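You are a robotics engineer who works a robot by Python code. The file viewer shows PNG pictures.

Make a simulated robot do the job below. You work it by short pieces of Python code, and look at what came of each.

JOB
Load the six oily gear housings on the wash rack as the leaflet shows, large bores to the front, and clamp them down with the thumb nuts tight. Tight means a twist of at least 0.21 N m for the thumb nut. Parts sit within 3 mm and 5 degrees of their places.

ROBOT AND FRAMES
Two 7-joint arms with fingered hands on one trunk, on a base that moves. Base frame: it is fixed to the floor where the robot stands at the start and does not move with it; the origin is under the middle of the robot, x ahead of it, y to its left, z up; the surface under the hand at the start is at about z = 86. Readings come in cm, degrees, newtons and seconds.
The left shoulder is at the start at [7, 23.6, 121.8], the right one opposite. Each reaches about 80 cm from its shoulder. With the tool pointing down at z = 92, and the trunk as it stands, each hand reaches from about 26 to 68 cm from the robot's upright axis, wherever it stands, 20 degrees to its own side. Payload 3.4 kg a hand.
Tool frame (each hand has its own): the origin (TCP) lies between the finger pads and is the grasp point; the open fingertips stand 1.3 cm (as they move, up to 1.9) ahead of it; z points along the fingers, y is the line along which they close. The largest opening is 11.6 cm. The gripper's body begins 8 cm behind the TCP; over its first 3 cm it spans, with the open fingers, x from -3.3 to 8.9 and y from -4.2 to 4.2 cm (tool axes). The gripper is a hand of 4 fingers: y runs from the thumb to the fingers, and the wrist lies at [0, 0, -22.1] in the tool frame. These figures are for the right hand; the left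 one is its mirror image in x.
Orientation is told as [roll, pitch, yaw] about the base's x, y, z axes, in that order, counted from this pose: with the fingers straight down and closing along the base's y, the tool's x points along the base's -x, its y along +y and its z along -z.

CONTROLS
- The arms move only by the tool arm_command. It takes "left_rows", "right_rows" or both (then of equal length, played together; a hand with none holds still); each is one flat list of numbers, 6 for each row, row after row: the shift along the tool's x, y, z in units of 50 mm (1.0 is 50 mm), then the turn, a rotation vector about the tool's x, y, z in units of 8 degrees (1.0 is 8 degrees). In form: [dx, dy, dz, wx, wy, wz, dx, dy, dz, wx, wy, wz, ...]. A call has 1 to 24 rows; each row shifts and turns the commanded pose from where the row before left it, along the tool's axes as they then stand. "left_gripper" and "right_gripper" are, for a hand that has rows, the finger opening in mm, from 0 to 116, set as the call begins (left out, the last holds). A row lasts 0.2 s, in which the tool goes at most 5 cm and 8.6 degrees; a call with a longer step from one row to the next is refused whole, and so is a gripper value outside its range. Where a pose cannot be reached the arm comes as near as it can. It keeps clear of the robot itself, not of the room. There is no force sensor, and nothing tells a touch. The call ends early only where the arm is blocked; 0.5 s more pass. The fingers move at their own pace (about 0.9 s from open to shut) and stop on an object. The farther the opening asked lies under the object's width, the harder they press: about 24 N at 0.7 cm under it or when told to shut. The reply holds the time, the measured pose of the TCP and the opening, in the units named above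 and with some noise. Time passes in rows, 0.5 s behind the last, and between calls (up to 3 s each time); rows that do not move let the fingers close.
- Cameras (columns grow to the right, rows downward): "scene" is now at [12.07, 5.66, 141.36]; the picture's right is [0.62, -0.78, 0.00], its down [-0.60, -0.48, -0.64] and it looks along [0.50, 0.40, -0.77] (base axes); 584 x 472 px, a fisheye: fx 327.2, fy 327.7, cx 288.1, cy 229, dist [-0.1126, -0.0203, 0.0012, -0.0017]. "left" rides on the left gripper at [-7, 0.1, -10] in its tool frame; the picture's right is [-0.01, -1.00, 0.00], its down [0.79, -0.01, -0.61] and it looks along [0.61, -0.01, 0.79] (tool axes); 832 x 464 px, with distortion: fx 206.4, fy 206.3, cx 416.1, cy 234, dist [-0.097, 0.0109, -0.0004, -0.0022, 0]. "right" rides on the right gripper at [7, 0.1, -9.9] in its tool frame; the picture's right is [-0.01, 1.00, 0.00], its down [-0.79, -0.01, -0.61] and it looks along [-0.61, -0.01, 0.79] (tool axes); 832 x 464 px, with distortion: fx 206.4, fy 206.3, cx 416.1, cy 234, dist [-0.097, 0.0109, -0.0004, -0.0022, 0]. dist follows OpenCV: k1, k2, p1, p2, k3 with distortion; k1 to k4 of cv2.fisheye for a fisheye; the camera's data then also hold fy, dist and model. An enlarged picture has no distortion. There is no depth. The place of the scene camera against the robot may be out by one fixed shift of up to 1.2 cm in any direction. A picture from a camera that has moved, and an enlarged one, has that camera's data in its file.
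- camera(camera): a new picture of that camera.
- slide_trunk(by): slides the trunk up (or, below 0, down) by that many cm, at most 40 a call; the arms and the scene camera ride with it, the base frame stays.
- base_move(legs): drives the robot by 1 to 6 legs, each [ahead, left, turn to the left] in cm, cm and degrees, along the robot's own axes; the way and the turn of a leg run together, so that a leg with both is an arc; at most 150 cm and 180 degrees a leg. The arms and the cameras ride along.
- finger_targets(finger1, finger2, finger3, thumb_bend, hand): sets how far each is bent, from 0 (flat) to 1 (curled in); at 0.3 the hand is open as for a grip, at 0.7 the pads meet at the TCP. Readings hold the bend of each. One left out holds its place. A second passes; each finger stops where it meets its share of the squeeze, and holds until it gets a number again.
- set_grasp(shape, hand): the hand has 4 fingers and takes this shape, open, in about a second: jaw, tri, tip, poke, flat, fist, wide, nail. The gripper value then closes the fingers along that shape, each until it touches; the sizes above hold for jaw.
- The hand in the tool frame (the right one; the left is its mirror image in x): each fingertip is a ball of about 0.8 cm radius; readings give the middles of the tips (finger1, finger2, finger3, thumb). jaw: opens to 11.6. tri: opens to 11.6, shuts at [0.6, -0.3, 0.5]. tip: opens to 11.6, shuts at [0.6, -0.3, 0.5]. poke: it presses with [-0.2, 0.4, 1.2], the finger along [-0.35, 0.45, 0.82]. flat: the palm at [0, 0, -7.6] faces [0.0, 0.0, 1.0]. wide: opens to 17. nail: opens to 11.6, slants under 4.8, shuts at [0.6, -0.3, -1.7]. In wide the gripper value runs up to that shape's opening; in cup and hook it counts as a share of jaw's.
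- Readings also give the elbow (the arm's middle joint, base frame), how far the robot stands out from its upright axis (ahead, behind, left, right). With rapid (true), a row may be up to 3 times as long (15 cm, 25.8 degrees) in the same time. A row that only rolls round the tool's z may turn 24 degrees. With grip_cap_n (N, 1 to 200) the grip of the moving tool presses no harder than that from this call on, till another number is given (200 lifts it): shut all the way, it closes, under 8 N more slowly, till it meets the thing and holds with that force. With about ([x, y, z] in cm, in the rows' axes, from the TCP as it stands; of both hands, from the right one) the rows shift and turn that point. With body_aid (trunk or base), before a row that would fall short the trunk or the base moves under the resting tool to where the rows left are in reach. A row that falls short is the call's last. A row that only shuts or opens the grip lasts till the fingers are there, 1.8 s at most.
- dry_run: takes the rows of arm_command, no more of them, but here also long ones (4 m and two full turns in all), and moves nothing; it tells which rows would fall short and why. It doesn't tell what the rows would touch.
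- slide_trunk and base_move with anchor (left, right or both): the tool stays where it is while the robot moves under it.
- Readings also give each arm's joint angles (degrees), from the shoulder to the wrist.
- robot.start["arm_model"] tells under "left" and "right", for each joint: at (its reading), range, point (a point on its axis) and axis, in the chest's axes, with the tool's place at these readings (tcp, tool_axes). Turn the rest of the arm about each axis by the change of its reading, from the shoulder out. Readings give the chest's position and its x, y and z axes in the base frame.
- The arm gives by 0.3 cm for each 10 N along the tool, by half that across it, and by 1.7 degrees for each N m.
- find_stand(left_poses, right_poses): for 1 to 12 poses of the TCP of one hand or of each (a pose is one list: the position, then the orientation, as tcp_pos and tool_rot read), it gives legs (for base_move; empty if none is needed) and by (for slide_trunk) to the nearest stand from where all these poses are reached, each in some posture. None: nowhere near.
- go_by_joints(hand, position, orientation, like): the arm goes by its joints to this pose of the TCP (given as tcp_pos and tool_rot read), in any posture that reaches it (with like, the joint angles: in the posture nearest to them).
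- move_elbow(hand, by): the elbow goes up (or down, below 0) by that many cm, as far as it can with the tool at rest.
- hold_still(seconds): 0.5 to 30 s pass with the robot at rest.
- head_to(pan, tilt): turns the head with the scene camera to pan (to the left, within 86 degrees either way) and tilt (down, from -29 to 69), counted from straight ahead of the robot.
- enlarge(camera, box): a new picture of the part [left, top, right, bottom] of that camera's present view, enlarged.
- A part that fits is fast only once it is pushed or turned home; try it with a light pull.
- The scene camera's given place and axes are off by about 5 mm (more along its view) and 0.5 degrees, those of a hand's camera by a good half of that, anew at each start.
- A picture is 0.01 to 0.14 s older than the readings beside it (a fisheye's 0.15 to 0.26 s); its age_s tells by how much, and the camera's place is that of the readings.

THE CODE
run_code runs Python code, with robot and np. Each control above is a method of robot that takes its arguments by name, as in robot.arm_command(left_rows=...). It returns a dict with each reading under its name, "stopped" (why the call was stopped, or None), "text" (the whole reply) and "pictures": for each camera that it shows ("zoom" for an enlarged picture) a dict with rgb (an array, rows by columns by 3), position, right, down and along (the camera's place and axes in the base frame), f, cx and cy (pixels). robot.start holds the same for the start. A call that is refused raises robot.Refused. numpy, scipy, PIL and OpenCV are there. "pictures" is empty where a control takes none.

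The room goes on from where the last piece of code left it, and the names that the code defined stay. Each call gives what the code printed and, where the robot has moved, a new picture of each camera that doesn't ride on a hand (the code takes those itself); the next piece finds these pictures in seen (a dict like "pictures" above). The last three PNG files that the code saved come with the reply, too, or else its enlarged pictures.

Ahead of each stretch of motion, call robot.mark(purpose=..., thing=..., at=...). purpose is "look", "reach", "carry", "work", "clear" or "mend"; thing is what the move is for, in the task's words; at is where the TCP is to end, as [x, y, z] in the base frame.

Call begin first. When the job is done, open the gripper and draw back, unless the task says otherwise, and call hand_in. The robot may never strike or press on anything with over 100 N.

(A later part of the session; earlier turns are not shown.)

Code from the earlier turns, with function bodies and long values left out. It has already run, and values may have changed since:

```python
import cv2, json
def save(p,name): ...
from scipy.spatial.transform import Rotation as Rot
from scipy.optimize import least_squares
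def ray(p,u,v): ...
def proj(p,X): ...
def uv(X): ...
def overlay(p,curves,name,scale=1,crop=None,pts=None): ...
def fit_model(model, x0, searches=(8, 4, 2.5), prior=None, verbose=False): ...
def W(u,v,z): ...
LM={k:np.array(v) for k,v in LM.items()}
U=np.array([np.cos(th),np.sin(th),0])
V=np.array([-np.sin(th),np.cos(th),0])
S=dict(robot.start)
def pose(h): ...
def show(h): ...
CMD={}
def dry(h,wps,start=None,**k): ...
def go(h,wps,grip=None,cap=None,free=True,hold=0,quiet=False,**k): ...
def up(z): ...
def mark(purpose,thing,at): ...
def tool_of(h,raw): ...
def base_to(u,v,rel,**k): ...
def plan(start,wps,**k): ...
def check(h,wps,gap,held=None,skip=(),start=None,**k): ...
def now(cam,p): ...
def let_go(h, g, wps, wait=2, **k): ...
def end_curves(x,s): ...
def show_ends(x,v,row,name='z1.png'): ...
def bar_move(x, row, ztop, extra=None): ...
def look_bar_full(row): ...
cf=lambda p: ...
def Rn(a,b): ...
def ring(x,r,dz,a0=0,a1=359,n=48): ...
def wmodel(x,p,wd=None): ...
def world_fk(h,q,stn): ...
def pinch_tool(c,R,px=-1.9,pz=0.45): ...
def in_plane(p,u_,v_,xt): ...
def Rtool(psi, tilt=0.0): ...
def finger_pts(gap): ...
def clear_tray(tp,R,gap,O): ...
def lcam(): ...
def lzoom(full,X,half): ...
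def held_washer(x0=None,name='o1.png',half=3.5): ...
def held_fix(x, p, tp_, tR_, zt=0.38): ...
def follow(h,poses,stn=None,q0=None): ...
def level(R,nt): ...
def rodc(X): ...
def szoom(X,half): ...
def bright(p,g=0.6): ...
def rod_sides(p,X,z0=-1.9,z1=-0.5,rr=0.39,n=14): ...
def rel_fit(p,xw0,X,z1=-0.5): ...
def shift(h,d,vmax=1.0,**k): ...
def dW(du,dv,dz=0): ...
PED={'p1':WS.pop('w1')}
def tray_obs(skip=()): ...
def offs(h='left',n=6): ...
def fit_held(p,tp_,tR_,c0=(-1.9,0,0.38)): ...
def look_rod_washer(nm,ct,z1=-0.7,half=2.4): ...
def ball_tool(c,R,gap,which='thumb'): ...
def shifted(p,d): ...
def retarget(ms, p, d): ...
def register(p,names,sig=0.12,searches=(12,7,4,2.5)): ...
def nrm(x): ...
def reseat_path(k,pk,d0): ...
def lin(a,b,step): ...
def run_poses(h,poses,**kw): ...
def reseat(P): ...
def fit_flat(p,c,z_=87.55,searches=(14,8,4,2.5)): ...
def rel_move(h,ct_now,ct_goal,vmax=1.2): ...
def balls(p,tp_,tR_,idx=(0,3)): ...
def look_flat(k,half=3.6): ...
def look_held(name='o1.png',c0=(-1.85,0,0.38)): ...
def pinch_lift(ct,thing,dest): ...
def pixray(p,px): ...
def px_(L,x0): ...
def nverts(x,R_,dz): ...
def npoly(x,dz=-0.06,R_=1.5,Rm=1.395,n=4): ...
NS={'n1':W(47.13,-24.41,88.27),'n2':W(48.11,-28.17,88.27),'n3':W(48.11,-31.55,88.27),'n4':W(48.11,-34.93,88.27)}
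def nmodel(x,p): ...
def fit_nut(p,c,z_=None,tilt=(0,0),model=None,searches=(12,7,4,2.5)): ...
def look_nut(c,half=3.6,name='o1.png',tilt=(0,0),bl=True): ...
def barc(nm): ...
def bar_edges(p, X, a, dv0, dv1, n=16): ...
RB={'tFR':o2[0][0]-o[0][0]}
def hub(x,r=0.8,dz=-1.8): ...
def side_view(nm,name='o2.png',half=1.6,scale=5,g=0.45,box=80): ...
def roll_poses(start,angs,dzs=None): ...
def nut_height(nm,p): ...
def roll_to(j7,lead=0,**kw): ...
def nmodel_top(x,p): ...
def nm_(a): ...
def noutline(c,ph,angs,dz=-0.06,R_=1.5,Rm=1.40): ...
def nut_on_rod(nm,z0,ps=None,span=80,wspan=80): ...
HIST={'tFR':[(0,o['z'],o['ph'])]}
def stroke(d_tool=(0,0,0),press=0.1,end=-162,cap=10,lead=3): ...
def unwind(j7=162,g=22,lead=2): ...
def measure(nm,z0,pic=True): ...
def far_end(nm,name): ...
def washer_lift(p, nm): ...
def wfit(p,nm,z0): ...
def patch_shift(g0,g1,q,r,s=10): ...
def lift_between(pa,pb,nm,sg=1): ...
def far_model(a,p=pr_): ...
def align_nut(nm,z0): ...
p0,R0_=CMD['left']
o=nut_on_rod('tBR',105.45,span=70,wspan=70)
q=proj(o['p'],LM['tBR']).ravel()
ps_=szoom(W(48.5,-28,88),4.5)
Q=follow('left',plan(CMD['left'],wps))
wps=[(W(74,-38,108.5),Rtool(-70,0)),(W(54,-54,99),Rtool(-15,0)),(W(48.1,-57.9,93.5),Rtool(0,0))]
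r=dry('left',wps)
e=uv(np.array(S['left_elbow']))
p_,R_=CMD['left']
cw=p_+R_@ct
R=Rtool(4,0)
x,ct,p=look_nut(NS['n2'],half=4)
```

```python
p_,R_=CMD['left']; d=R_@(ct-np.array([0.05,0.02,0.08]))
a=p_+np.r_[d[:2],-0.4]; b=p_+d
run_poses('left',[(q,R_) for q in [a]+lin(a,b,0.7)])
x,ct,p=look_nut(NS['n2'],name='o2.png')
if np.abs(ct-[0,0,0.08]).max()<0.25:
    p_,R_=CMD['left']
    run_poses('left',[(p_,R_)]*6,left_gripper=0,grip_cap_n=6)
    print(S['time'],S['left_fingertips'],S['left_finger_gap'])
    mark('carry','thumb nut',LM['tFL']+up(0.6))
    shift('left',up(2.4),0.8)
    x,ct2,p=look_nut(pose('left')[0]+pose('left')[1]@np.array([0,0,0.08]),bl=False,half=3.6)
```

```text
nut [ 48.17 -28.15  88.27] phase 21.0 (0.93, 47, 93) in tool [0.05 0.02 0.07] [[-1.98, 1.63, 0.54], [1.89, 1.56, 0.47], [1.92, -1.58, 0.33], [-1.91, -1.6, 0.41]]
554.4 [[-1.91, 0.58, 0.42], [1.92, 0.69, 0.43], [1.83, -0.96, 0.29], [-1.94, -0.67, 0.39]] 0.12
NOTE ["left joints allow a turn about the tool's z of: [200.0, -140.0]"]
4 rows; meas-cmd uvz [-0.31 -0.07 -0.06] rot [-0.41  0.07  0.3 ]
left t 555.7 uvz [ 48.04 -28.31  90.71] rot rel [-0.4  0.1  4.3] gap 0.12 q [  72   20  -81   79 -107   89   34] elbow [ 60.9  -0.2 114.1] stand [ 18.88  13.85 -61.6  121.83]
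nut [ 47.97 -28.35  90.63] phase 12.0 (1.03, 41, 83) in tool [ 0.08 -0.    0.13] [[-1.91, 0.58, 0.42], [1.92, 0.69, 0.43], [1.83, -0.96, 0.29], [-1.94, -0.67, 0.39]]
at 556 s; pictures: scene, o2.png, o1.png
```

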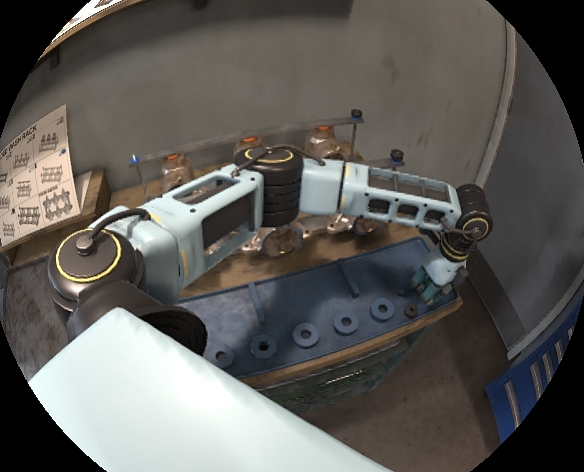

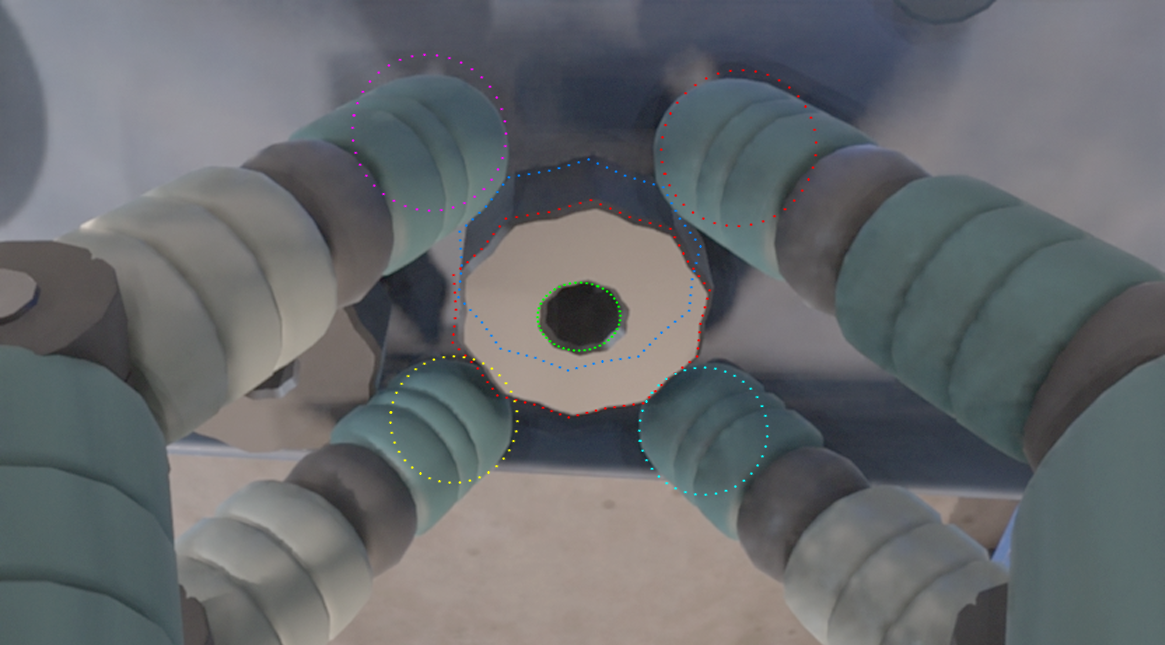

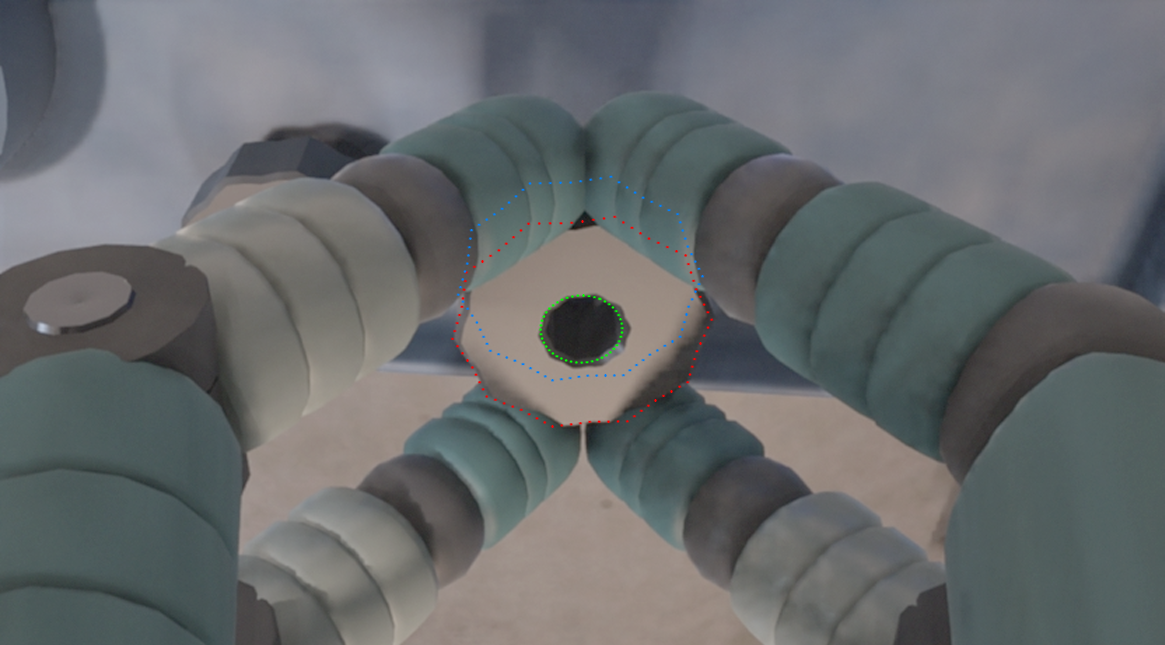

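```python
NS.pop('n2'); RB['tFL']=-0.06; RB['tBL']=0.0
cn=np.array([0.05,0.0,0.06])
R=Rtool(98,0); t_=W(73.86,24.45,105.32+0.6+1.8)-R@cn
wps=[(W(53,-20,101),Rtool(25,0)),(W(64,2,107.5),Rtool(62,0)),(t_+up(0.8)+dW(-1.2,-3),Rtool(94,0)),(t_,R,2.0)]
check('left',wps,0.0); r=dry('left',wps)
Q=follow('left',plan(CMD['left'],wps)); print(np.round(Q[::3]))
assert 'every row' in r['text']
mark('carry','thumb nut',LM['tFL']+up(0.6))
go('left',wps,acc=1.4)
def align_nut(nm,z0,dv=(2.2,4.5),ctr=1.0,half=4.5):
    X=LM[nm]
    o=nut_on_rod(nm,z0,span=45,wspan=50)
    ps=o['p']; d=X-np.array(ps['position']); d[2]=0; d/=np.linalg.norm(d); sdir=np.cross([0,0,1],d)
    print({k:v for k,v in o.items() if k not in('curves','p')}, 'sdir',np.round([sdir@U,sdir@V],2))
    q=proj(ps,X+up(0.3)).ravel(); c=(int(q[0])-80,int(q[1])-110,int(q[0])+80,int(q[1])+90)
    overlay(bright(ps,0.45),[],'o2.png',scale=5,crop=c)
    tp_,tR_=pose('left'); sg=1 if uv(X)[1]<0 else -1
    zr=lzoom(lcam(),X+dW(0,ctr*sg,0.5),half); p=now('left',zr); tp_,tR_=tool_of('left',zr)
    ob=fit_model(lambda a:bar_edges(p,X,[a[0],1.3],*dv),[0.0],searches=(12,6,3))
    x,e=fit_nut(p,tp_+tR_@cn)
    print('bar',ob,'rod u',round(uv(X)[0]+ob[0][0]+RB[nm],2),'nut',np.round(uv(x[:3]),2),e,np.round(tR_.T@(x[:3]-tp_),2))
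    overlay(bright(p,0.5),[npoly(x),ring(x,0.47,-0.05)]+[m[1] for m in bar_edges(p,X,[ob[0][0],1.3],*dv)]+barc(nm)[1:2]+[ring(np.r_[X-up(1.77),0,0],1.2,-0.1)],'o1.png',scale=1.5)
    return o,c
o,c=align_nut('tFL',107.65,dv=(9,15),ctr=0.5,half=7)
```

```text
17 rows; near: {'rodFL': (1.8, [73, 23, 108]), 'H3': (3.9, [61, -5, 105])}
dry: every row is in reach
left fingertips at the last pose, as now bent (base frame): [[58.5, 50.2, 107.1], [60.3, 46.8, 107.1], [61.7, 47.6, 107.1], [59.7, 50.8, 107.1]]
[[  72.   22.  -80.   82. -106.   91.   36.    0.]
 [  76.   39.  -73.  103.  -99.  100.   57.    0.]
 [  75.   66.  -65.  124.  -89.  103.   72.    0.]
 [  78.   97.  -62.  134.  -78.  100.   73.    0.]
 [  82.  126.  -67.  132.  -75.   99.   64.    0.]
 [  83.  137.  -71.  124.  -78.   99.   57.    0.]]
NOTE ["left joints allow a turn about the tool's z of: [230.0, -120.0]"]
18 rows; meas-cmd uvz [-0.59  0.67 -0.15] rot [-0.41  0.04  0.3 ]
left t 560.2 uvz [ 73.26  25.17 107.63] rot rel [ 0.1  0.4 98.3] gap 0.0 q [ 80 141 -71 124 -76  96  55] elbow [ 50.5  45.1 126.1] stand [ 18.88  13.85 -61.6  121.62]
{'z': np.float64(107.641), 'lat': np.float64(-0.11), 'ph': np.float64(15.4), 'err': (0.24, 33, 42), 'w': (array([-0.02,  0.24]), (0.23, 40, 40))} sdir [-0.35  0.94]
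bar (array([0.18]), (0.09, 29, 30)) rod u 73.76 nut [ 73.5   25.06 107.48] (0.79, 58, 101) [-0.02 -0.06  0.06]
at 560 s; pictures: scene, o2.png, o1.png
```

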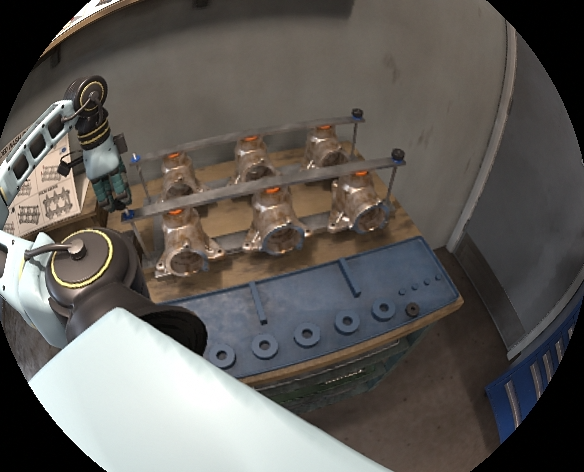

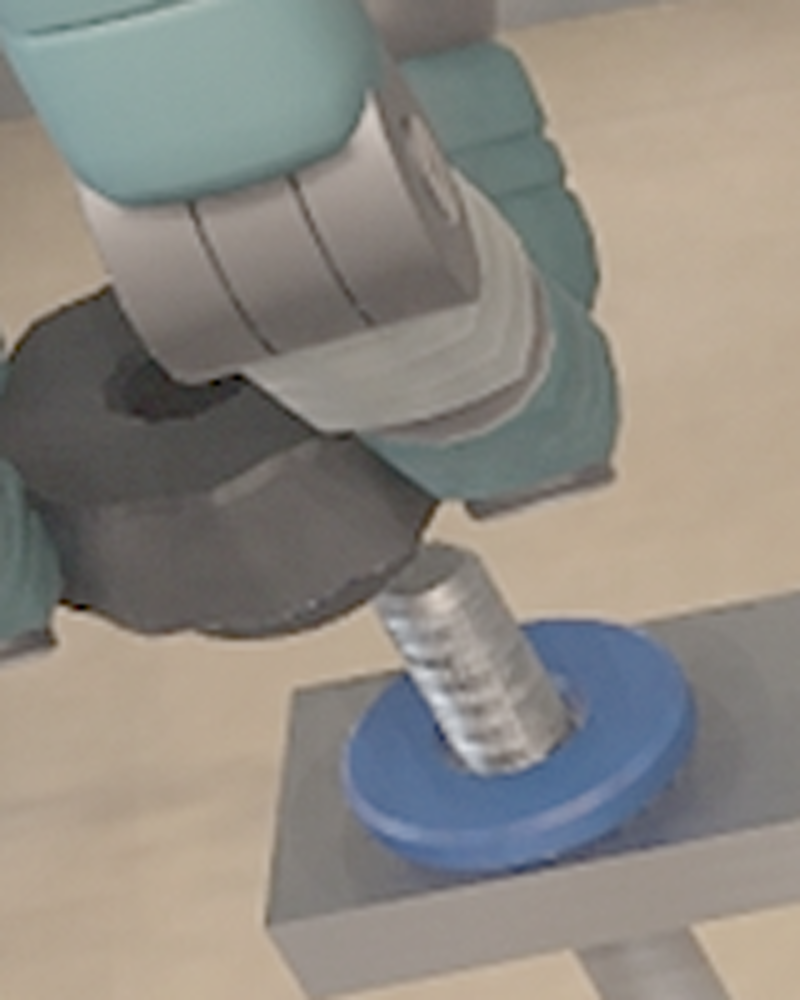

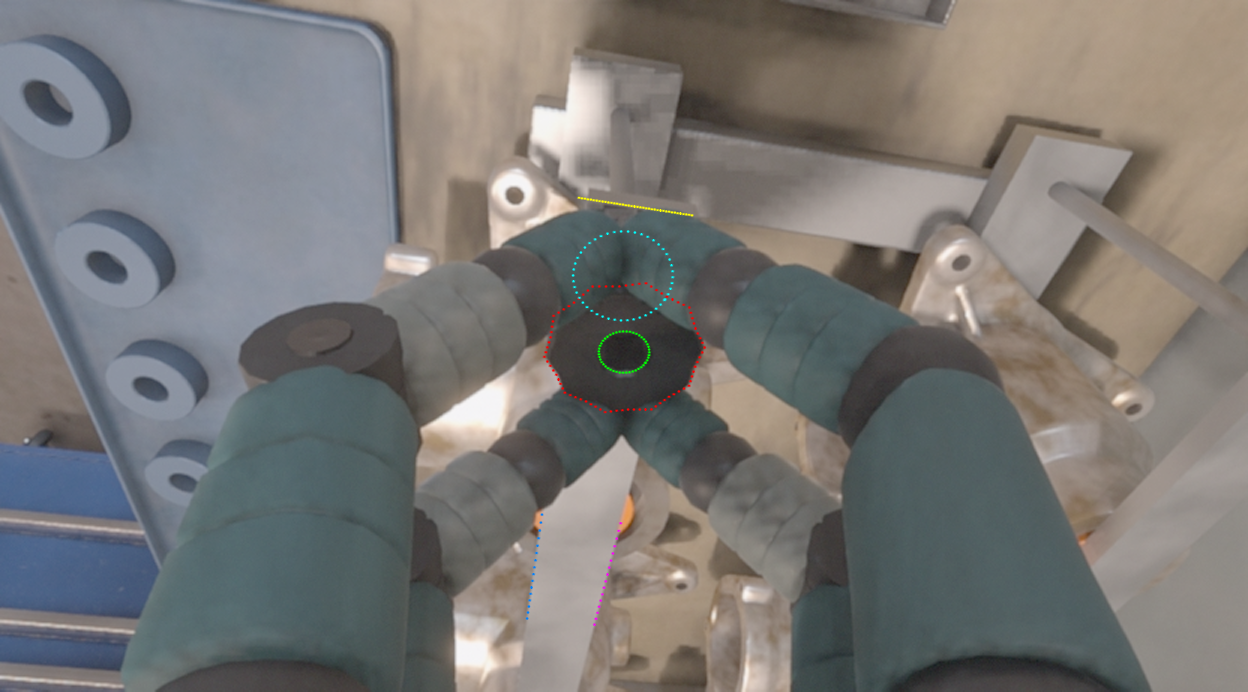

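```python
def crop_px(c,q,scale=5): return (c[0]+(q[0]+0.5)/scale-0.5, c[1]+(q[1]+0.5)/scale-0.5)
def solve_offset(ps,X,tip_px,hole_px,du):
    o_,d=ray(ps,*tip_px); d=np.ravel(d); o_=np.ravel(o_)
    t=(X-o_)@d/(d@d); pr=shifted(ps,X-(o_+t*d))
    o_,d=ray(pr,*hole_px); d=np.ravel(d); o_=np.ravel(o_)
    t=((X-o_)@U+du)/(d@U); Y=o_+t*d
    return np.round([(Y-X)@U,(Y-X)@V,Y[2]],2)
print(solve_offset(o['p'],LM['tFL'],crop_px(c,(425,569)),crop_px(c,(178,383)),-0.26))
print('bar end: predicted dv 1.75')
p_,R_=pose('left'); print(np.round(Rot.from_matrix(R_@CMD['left'][1].T).as_rotvec(degrees=True),2))
```

```text
[ -0.26   0.72 107.53]
bar end: predicted dv 1.75
[-0.4 -0.1  0.3]
at 560 s; pictures: none, as the robot has not moved
```

```python
Rs=Rot.from_rotvec(np.radians([-0.38,0,0.3])).as_matrix()@CMD['left'][1]
CMD['left']=(LM['tFL']+dW(-0.26,0.70,107.55-105.32)-Rs@cn+up(0.06),Rs)
p_,R_=CMD['left']
R=Rtool(98.3,0)
go('left',[(p_+dW(0.26,-0.70,-0.2),R,0.4)])
o,c=align_nut('tFL',107.35,dv=(9,15),ctr=0.5,half=7)
```

```text
NOTE ["left joints allow a turn about the tool's z of: [230.0, -120.0]"]
2 rows; meas-cmd uvz [ 0.   -0.42 -0.14] rot [-0.1  -0.01  0.2 ]
left t 561.7 uvz [ 73.63  24.13 107.33] rot rel [ 0.   0.1 98.5] gap 0.0 q [ 79 139 -71 124 -76  95  56] elbow [ 51.5  45.  126.2] stand [ 18.88  13.85 -61.6  121.62]
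{'z': np.float64(107.253), 'lat': np.float64(-0.19), 'ph': np.float64(35.9), 'err': (0.16, 36, 47), 'w': (array([-0.04,  0.23]), (0.2, 40, 40))} sdir [-0.35  0.94]
bar (array([0.14]), (0.11, 29, 30)) rod u 73.72 nut [ 73.75  24.18 107.3 ] (0.87, 58, 107) [-0.02 -0.07  0.06]
at 562 s; pictures: scene, o2.png, o1.png
```

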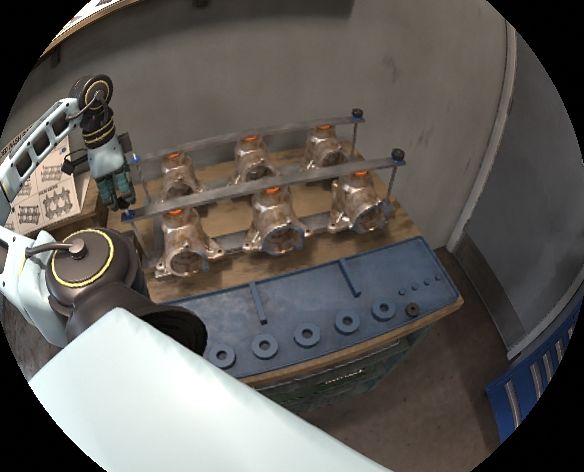

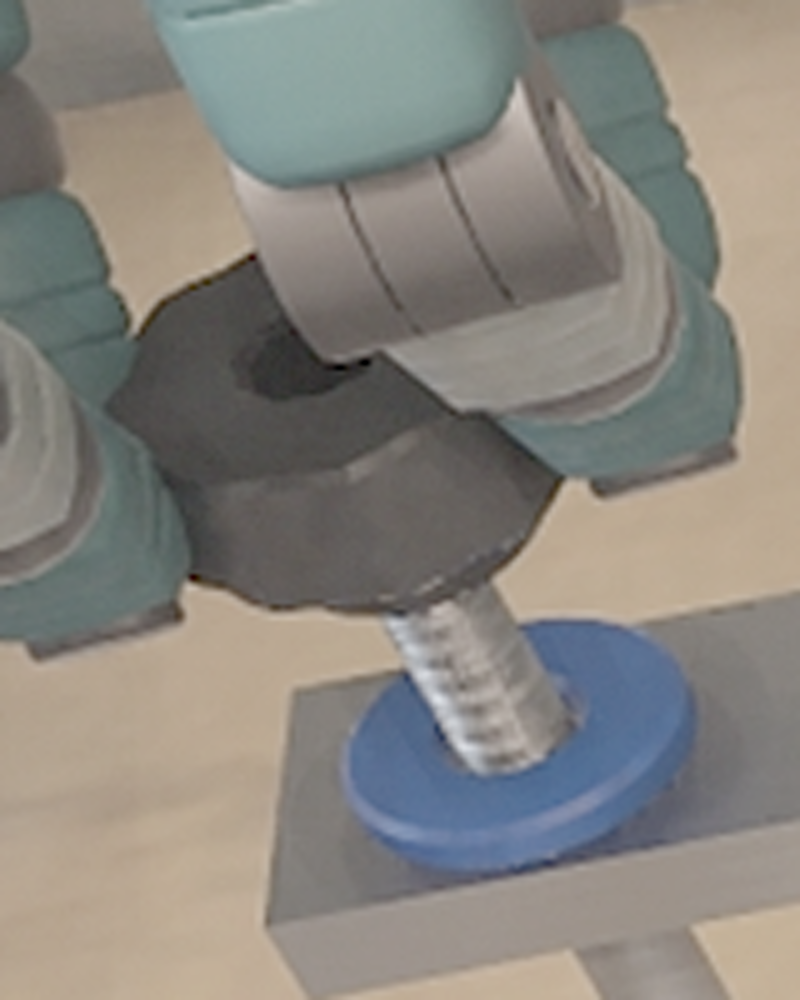

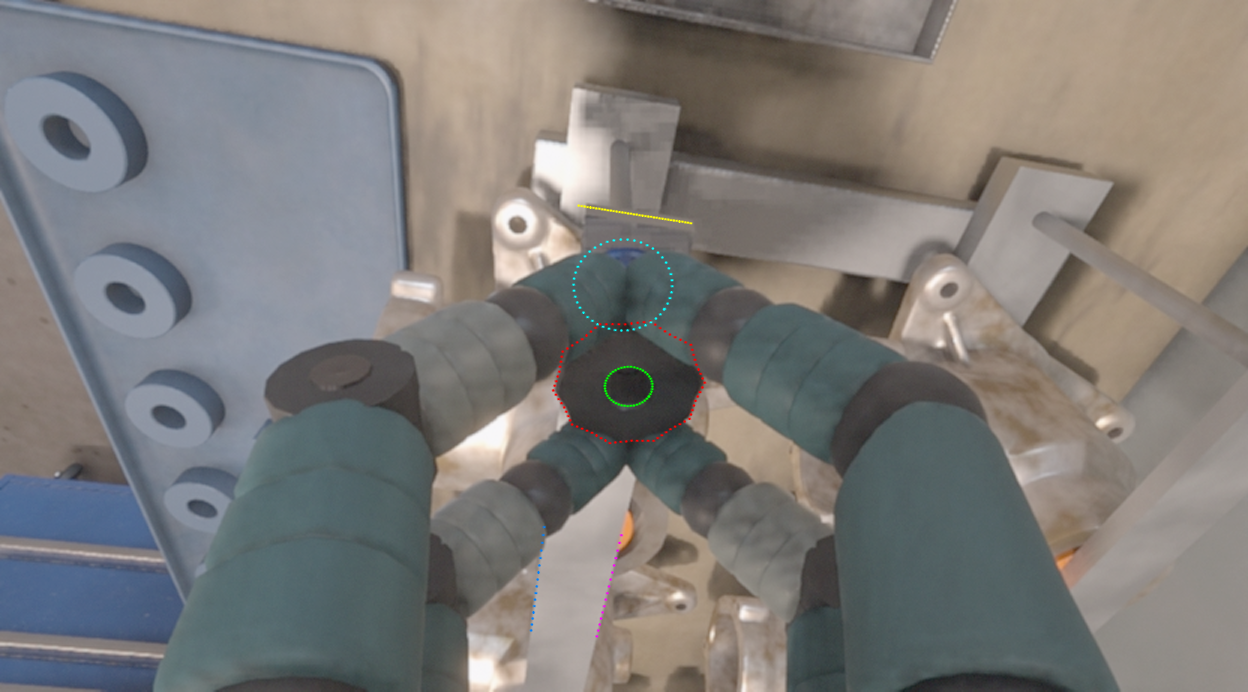

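```python
off=solve_offset(o['p'],LM['tFL'],crop_px(c,(425,569)),crop_px(c,(313,360)),0.06); print(off)
assert abs(off[1])<0.3
pFR0=szoom(LM['tFR']-up(1.0),2.5); pBR0=szoom(LM['tBR']-up(1.0),2.5)
p_,R_=CMD['left']; a=p_+dW(-0.8*off[0],-0.8*off[1],-0.05); b=a+up(-(off[2]-0.05-105.92))
run_poses('left',[(q,R_) for q in [a]+lin(a,b,0.26)])
show('left')
o=nut_on_rod('tFL',105.95,span=45,wspan=50); print({k:v for k,v in o.items() if k not in('curves','p')})
q=proj(o['p'],LM['tFL']).ravel(); overlay(bright(o['p'],0.45),o['curves'],'o2.png',scale=5,crop=(int(q[0])-80,int(q[1])-90,int(q[0])+80,int(q[1])+90))
zr2=lzoom(lcam(),pose('left')[0],2.6); save(bright(now('left',zr2),0.4),'o1.png')
```

```text
[  0.06  -0.03 107.27]
left t 563.5 uvz [ 73.5   24.37 105.95] rot rel [ 0.   0.  98.5] gap 0.0 q [ 79 140 -73 125 -78  93  56] elbow [ 51.4  44.8 126. ] stand [ 18.88  13.86 -61.6  121.52]
{'z': np.float64(105.94), 'lat': np.float64(-0.09), 'ph': np.float64(30.1), 'err': (0.18, 46, 49), 'w': (array([-0.02,  0.24]), (0.25, 40, 40))}
at 563 s; pictures: scene, o2.png, o1.png
```

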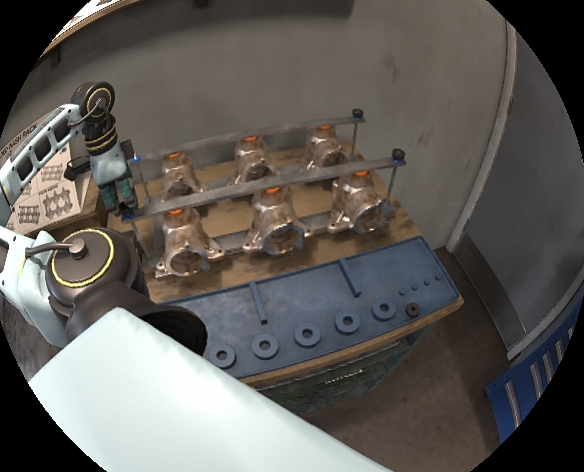

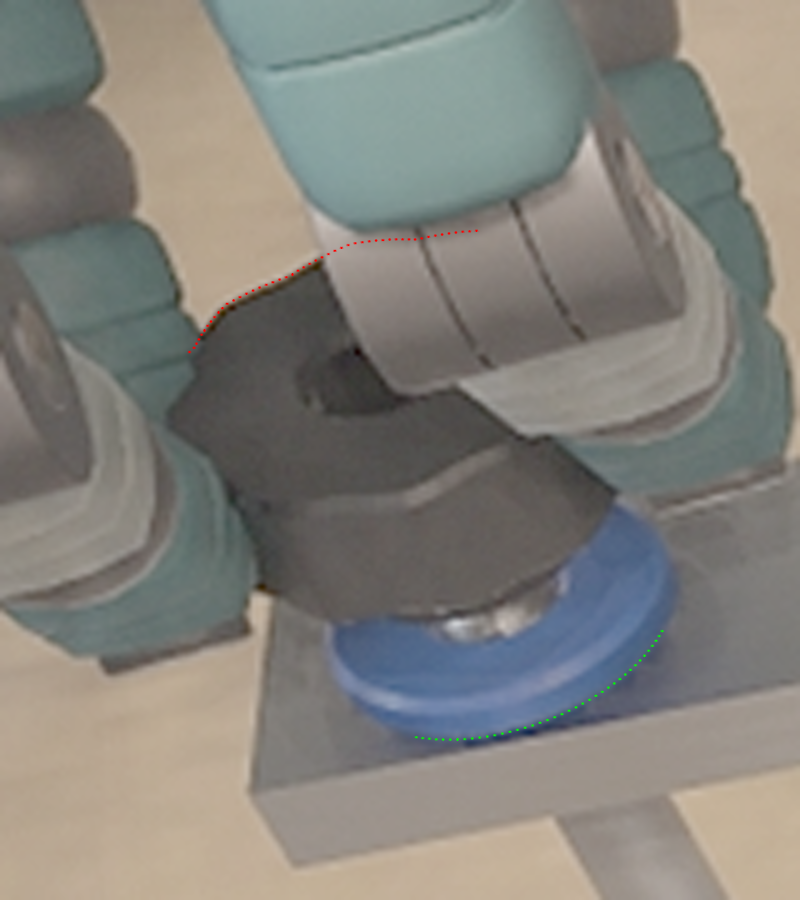

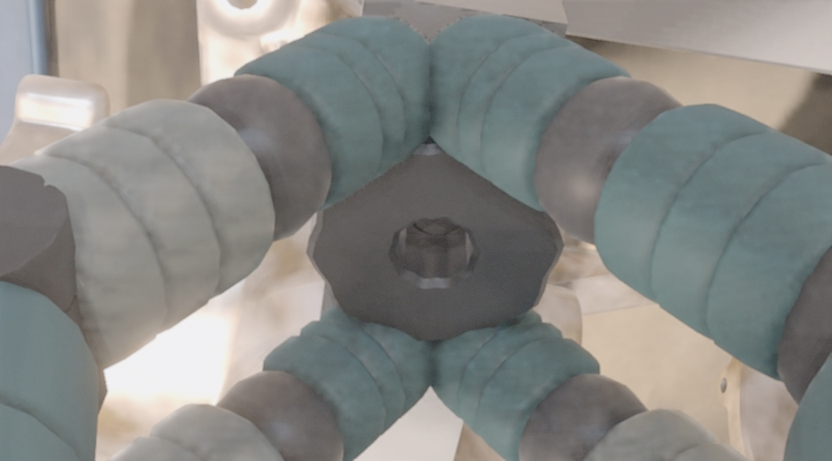

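```python
HIST['tFL']=[(0,o['z'],o['ph'])]
mark('work','thumb nut',LM['tFL']+up(0.1))
def first_stroke(press=0.1):
    angs=roll_to(-162); angs=[7,angs[0]]+[(sum(angs[1:-1])-7)/(len(angs)-2)]*(len(angs)-2)+[angs[-1]]
    run_poses('left',roll_poses(CMD['left'],angs,[-press]+[0]*(len(angs)-1)))
    return sum(angs)
a=first_stroke(); unwind()
o,ct=measure('tFL',105.85); HIST['tFL'].append((a,o['z'],o['ph'])); show('left'); print(o['w'])
```

```text
t 571.2 nut z 105.752 ph 30.3 lat 0.02 (0.23, 46, 48) | hand ph 29.4 in tool [ 0.22 -0.09  0.12] (0.66, 18, 32) tcp z 106.02 j7 159.5
left t 571.2 uvz [ 73.42  24.13 106.01] rot rel [  -0.2    0.1 -157.5] gap 2.27 q [ 71 142 -72 125 -75  87 160] elbow [ 50.7  44.6 129.3] stand [ 18.88  13.85 -61.6  121.78]
(array([-0.03,  0.26]), (0.16, 35, 40))
at 571 s; pictures: scene, o2.png, o1.png
```

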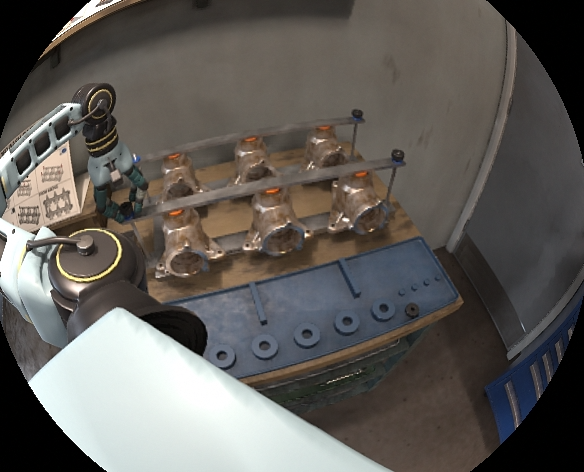

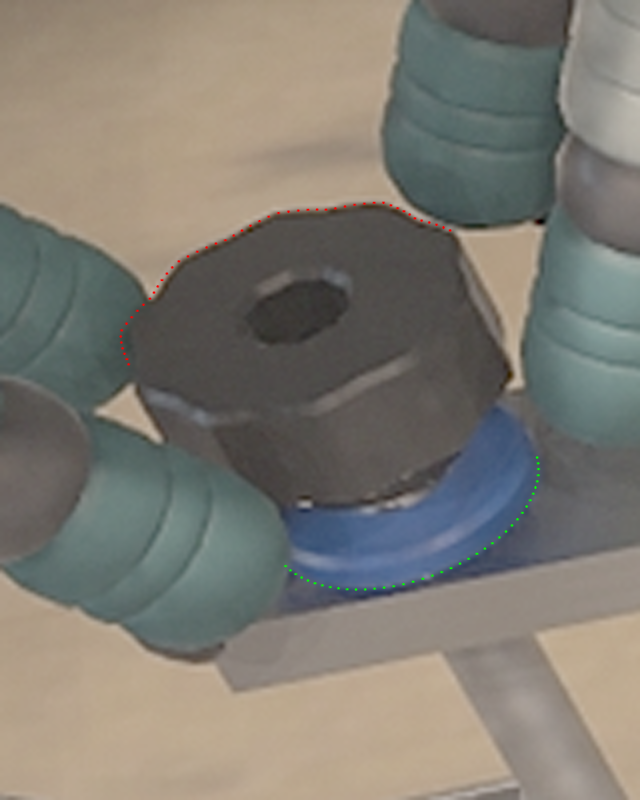

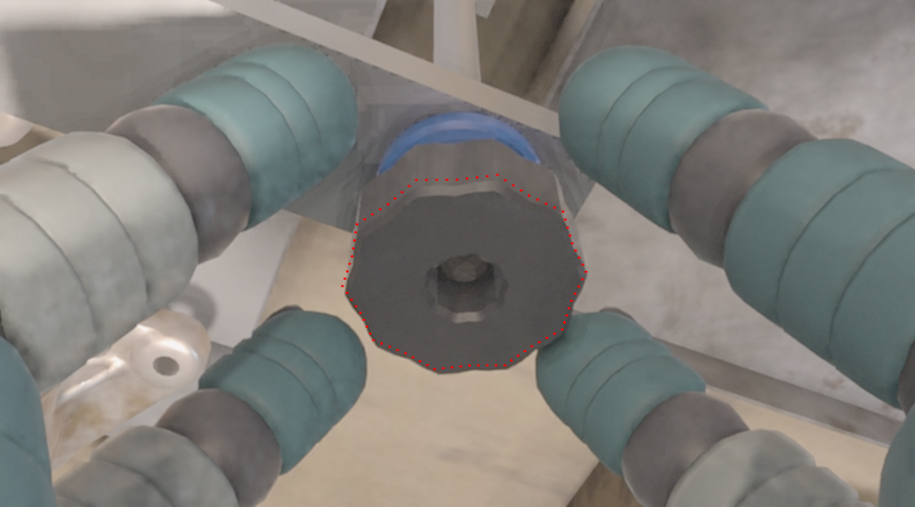

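```python
for i in range(3):
    d=(0.17,-0.07,0.03) if i==0 else (0,0,0)
    a=stroke(d,press=0.11)
    unwind()
    o,ct=measure('tFL',o['z']-0.11); HIST['tFL'].append((a,o['z'],o['ph']))
    if HIST['tFL'][-2][1]-o['z']<0.05: break
show('left')
```

```text
t 581.9 nut z 105.653 ph 6.3 lat 0.04 (0.19, 40, 45) | hand ph 7.8 in tool [ 0.11 -0.09 -0.02] (0.96, 51, 98) tcp z 105.88 j7 158.9
t 591.9 nut z 105.534 ph 11.2 lat 0.02 (0.2, 40, 47) | hand ph 10.6 in tool [ 0.14 -0.05  0.08] (0.82, 58, 96) tcp z 105.77 j7 159.5
t 601.9 nut z 105.431 ph 22.7 lat 0.04 (0.2, 44, 45) | hand ph 22.2 in tool [ 0.17 -0.14  0.1 ] (1.06, 47, 98) tcp z 105.66 j7 160.0
left t 601.9 uvz [ 73.56  24.39 105.58] rot rel [  -0.1    0.  -156.8] gap 2.26 q [ 72 141 -73 125 -75  86 160] elbow [ 51.   44.3 128.9] stand [ 18.88  13.85 -61.6  121.73]
at 602 s; pictures: scene, o2.png, o1.png
```

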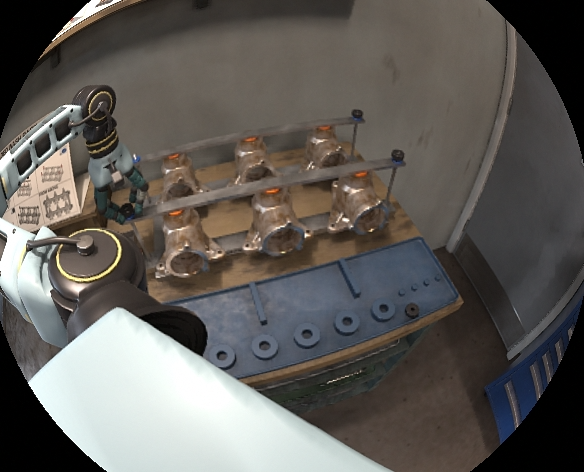

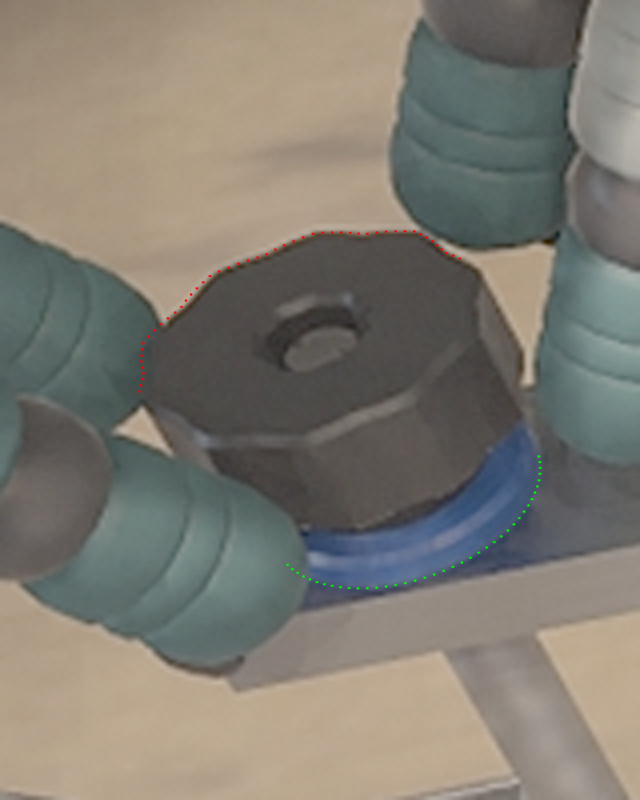

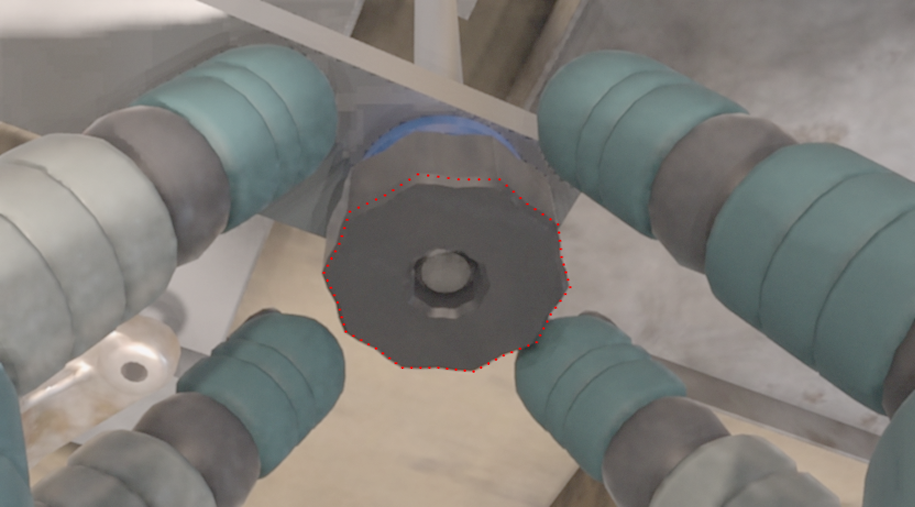

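```python
def depth_pts(p,px):
    out=[]
    for q in px:
        o_,d=ray(p,q[0],q[1]); o_=np.ravel(o_); d=np.ravel(d); ts=[150.]
        if d[2]<-0.02:
            t=(87-o_[2])/d[2]; Y=uv(o_+t*d)
            ts.append(t if (45<Y[0]<107 and -38<Y[1]<90) else -o_[2]/d[2])
        if d@U>0.02: ts.append((107-uv(o_)[0])/(d@U))
        out.append(o_+min(ts)*d)
    return np.array(out)
def hand_turn(ra,rb,dbg=False):
    # turn of the hand about its own z (deg, + = clockwise from above) from picture ra to rb
    pa=now('left',ra); tp_,tR_=tool_of('left',ra)
    ga,gb=[cv2.createCLAHE(2.0,(8,8)).apply(cv2.cvtColor(r_['rgb'],cv2.COLOR_RGB2GRAY)) for r_ in (ra,rb)]
    m=np.full(ga.shape,255,np.uint8); m[150:,235:600]=0; m[330:,180:660]=0; m[:8]=0; m[-8:]=0; m[:,:8]=0; m[:,-8:]=0
    f0=cv2.goodFeaturesToTrack(ga,500,0.02,7,mask=m)
    f1,st,_=cv2.calcOpticalFlowPyrLK(ga,gb,f0,None,winSize=(17,17),maxLevel=3,criteria=(3,50,0.001))
    ok=st.ravel()==1; a=f0.reshape(-1,2)[ok]; b=f1.reshape(-1,2)[ok]
    P=depth_pts(pa,a); base=proj(pa,P)
    def res(x):
        Q=(P-tp_)@tR_; Q=(Q-x[3:])@Rot.from_rotvec(np.radians(x[:3])).as_matrix()
        return np.r_[((proj(pa,Q@tR_.T+tp_)-base)-(b-a)).ravel(),x[3:]/0.3*0.1]
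    s=least_squares(res,np.zeros(6),loss='cauchy',f_scale=0.15)
    return np.round(s.x,3),round(float(np.median(np.abs(s.fun))),3),len(a)
r1=lcam(); r2=lcam(); print('noise check',hand_turn(r1,r2))
mark('work','thumb nut',LM['tFL']+up(0.1))
a=stroke((0.08,-0.07,0.03),press=0.06,cap=200)
show('left'); print(S['left_fingertips'],S['left_joint angles'][6], np.round(Rot.from_matrix(CMD['left'][1].T@pose('left')[1]).as_rotvec(degrees=True),2))
rl=lcam()
zr2=lzoom(rl,pose('left')[0],2.6); save(bright(now('left',zr2),0.4),'o3.png')
p_,R_=CMD['left']
run_poses('left',[(p_,R_)]*2,left_gripper=22)
ru=lcam(); print('spring-back',hand_turn(rl,ru),S['left_joint angles'][6], np.round(Rot.from_matrix(CMD['left'][1].T@pose('left')[1]).as_rotvec(degrees=True),2))
o,ct=measure('tFL',105.36); print(o['w'])
```

```text
noise check (array([-0.  , -0.01, -0.  ,  0.  , -0.  , -0.  ]), 0.12, 344)
left t 606.6 uvz [ 73.92  24.25 105.32] rot rel [   0.2    0.  -118.8] gap 0.01 q [  92  138  -79  125  -84  100 -160] elbow [ 52.  45. 122.] stand [ 18.89  13.84 -61.6  121.83]
[[-1.94, 0.61, 0.41], [1.88, 0.17, 0.21], [1.91, -0.56, 0.44], [-2.04, 0.07, 0.02]] -159.9 [-0.2  0.  -0.1]
spring-back (array([ 0.14, -0.02,  0.2 , -0.06, -0.3 , -0.09]), 0.247, 447) -159.9 [-0.1  0.  -0.1]
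t 608.6 nut z 105.827 ph 26.6 lat -0.13 (0.36, 43, 49) | hand ph 26.0 in tool [-0.09 -0.04 -0.37] (0.9, 37, 69) tcp z 105.57 j7 -159.9
(array([ 0.21, -0.24]), (1.58, 11, 28))
at 609 s; pictures: scene, o3.png, o2.png, o1.png
```

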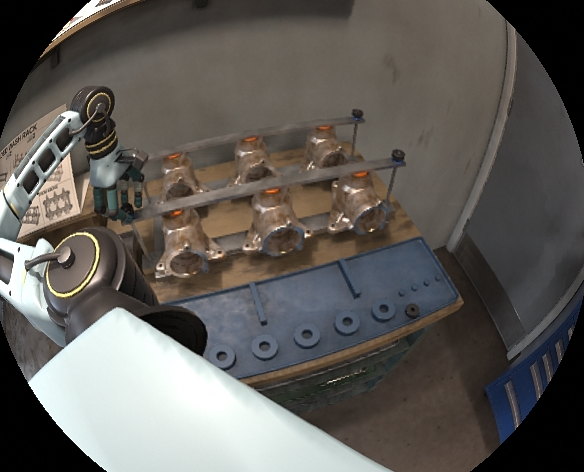

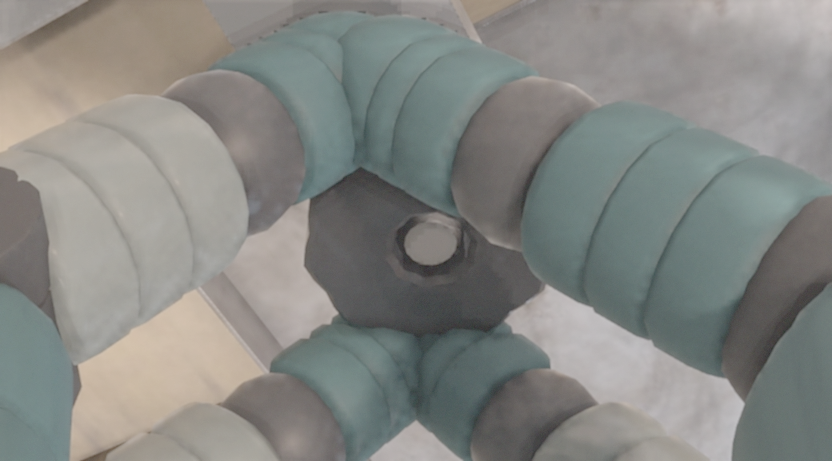

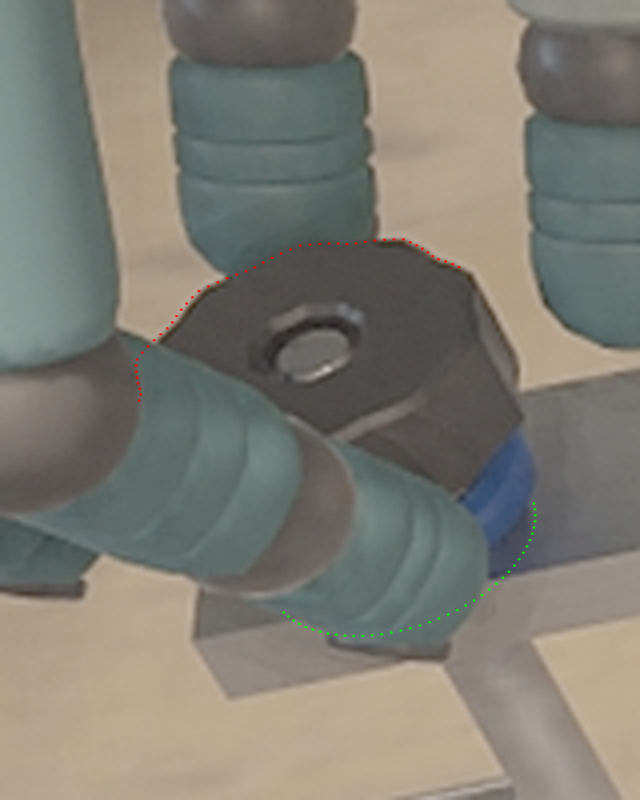

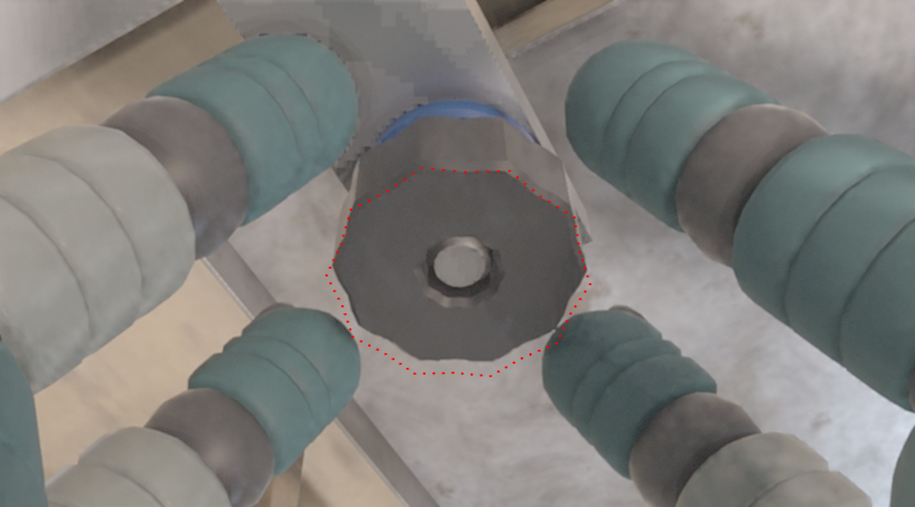

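```python
def fit_nut2(p,c,z_):
    # far and side outline of the top face only, plus the hole's mouth
    d=c-np.array(p['position']); az=np.degrees(np.arctan2(d[1],d[0]))
    def m(a):
        cc=np.r_[a[0],a[1],z_]
        return [(p,noutline(cc,a[2],az+np.linspace(-75,75,60)),dict(minstr=0.8,closed=False)),(p,noutline(cc,a[2],az+180+np.linspace(-50,50,40),dz=-1.02),dict(minstr=0.8,closed=False))]
    best=None
    for ph in (0,9,18,27):
        try: o=fit_model(m,[c[0],c[1],ph],searches=(14,8,4,2.5))
        except Exception: continue
        sc=o[1][1]-30*o[1][0]
        if best is None or sc>best[0]: best=(sc,o)
    a=best[1][0]; return np.r_[a[0],a[1],z_,0,0,a[2]%36],best[1][1],[q[1] for q in m(a)]
def see_nut(ct0,name='o1.png',full=None,half=2.6,z_=None):
    full=lcam() if full is None else full
    tp_,tR_=tool_of('left',full)
    zr=lzoom(full,tp_+tR_@np.array(ct0),half); p=now('left',zr); tp_,tR_=tool_of('left',zr)
    c=tp_+tR_@np.array(ct0)
    x,e,cur=fit_nut2(p,c,c[2] if z_ is None else z_)
    if name: overlay(bright(p,0.45),cur,name,scale=1.1)
    yaw=np.degrees(np.arctan2(-tR_[1,0],-tR_[0,0]))
    return tR_.T@(x[:3]-tp_),x[5],(x[5]-yaw)%36,e
ct,ph,rel,e=see_nut((0,0,0.05)); print(np.round(ct,2),round(ph,1),round(rel,1),e)
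p_,R_=CMD['left']; axis=p_+R_@np.r_[ct[:2],0]
mark('work','thumb nut',axis+dW(0,1.9))
angs=roll_to(20)
ps=roll_poses(CMD['left'],angs); R1=ps[-1][1]
tgt=axis+R1@np.array([1.9,0,0])
ps+=[(q,R1) for q in lin(p_,tgt,0.8)]
run_poses('left',ps,left_gripper=38); show('left')
ct,ph,rel,e=see_nut((-1.9,0,0.05)); print(np.round(ct,2),round(ph,1),round(rel,1),e,S['left_fingertips'])
o=nut_on_rod('tFL',105.38,span=45,wspan=50); print({k:v for k,v in o.items() if k not in('curves','p')})
q=proj(o['p'],LM['tFL']).ravel(); overlay(bright(o['p'],0.45),o['curves'],'o2.png',scale=5,crop=(int(q[0])-80,int(q[1])-90,int(q[0])+80,int(q[1])+90))
```

```text
[ 0.02 -0.06  0.05] 26.7 17.2 (0.45, 62, 95)
left t 611.7 uvz [ 72.67  22.68 105.42] rot rel [-0.2  0.2 61. ] gap 3.72 q [ 83 138 -76 128 -80  94  23] elbow [ 51.8  44.8 125.1] stand [ 18.88  13.85 -61.6  122.06]
[-1.91  0.06  0.05] 27.2 17.9 (0.35, 81, 91) [[-1.87, 2.73, 0.47], [1.87, 2.65, 0.53], [1.9, -2.72, 0.47], [-1.76, -2.75, 0.49]]
{'z': np.float64(105.17), 'lat': np.float64(0.3), 'ph': np.float64(3.2), 'err': (0.46, 28, 35), 'w': (array([ 1.01, -0.37]), (0.22, 28, 31))}
at 612 s; pictures: scene, o1.png, o2.png
```

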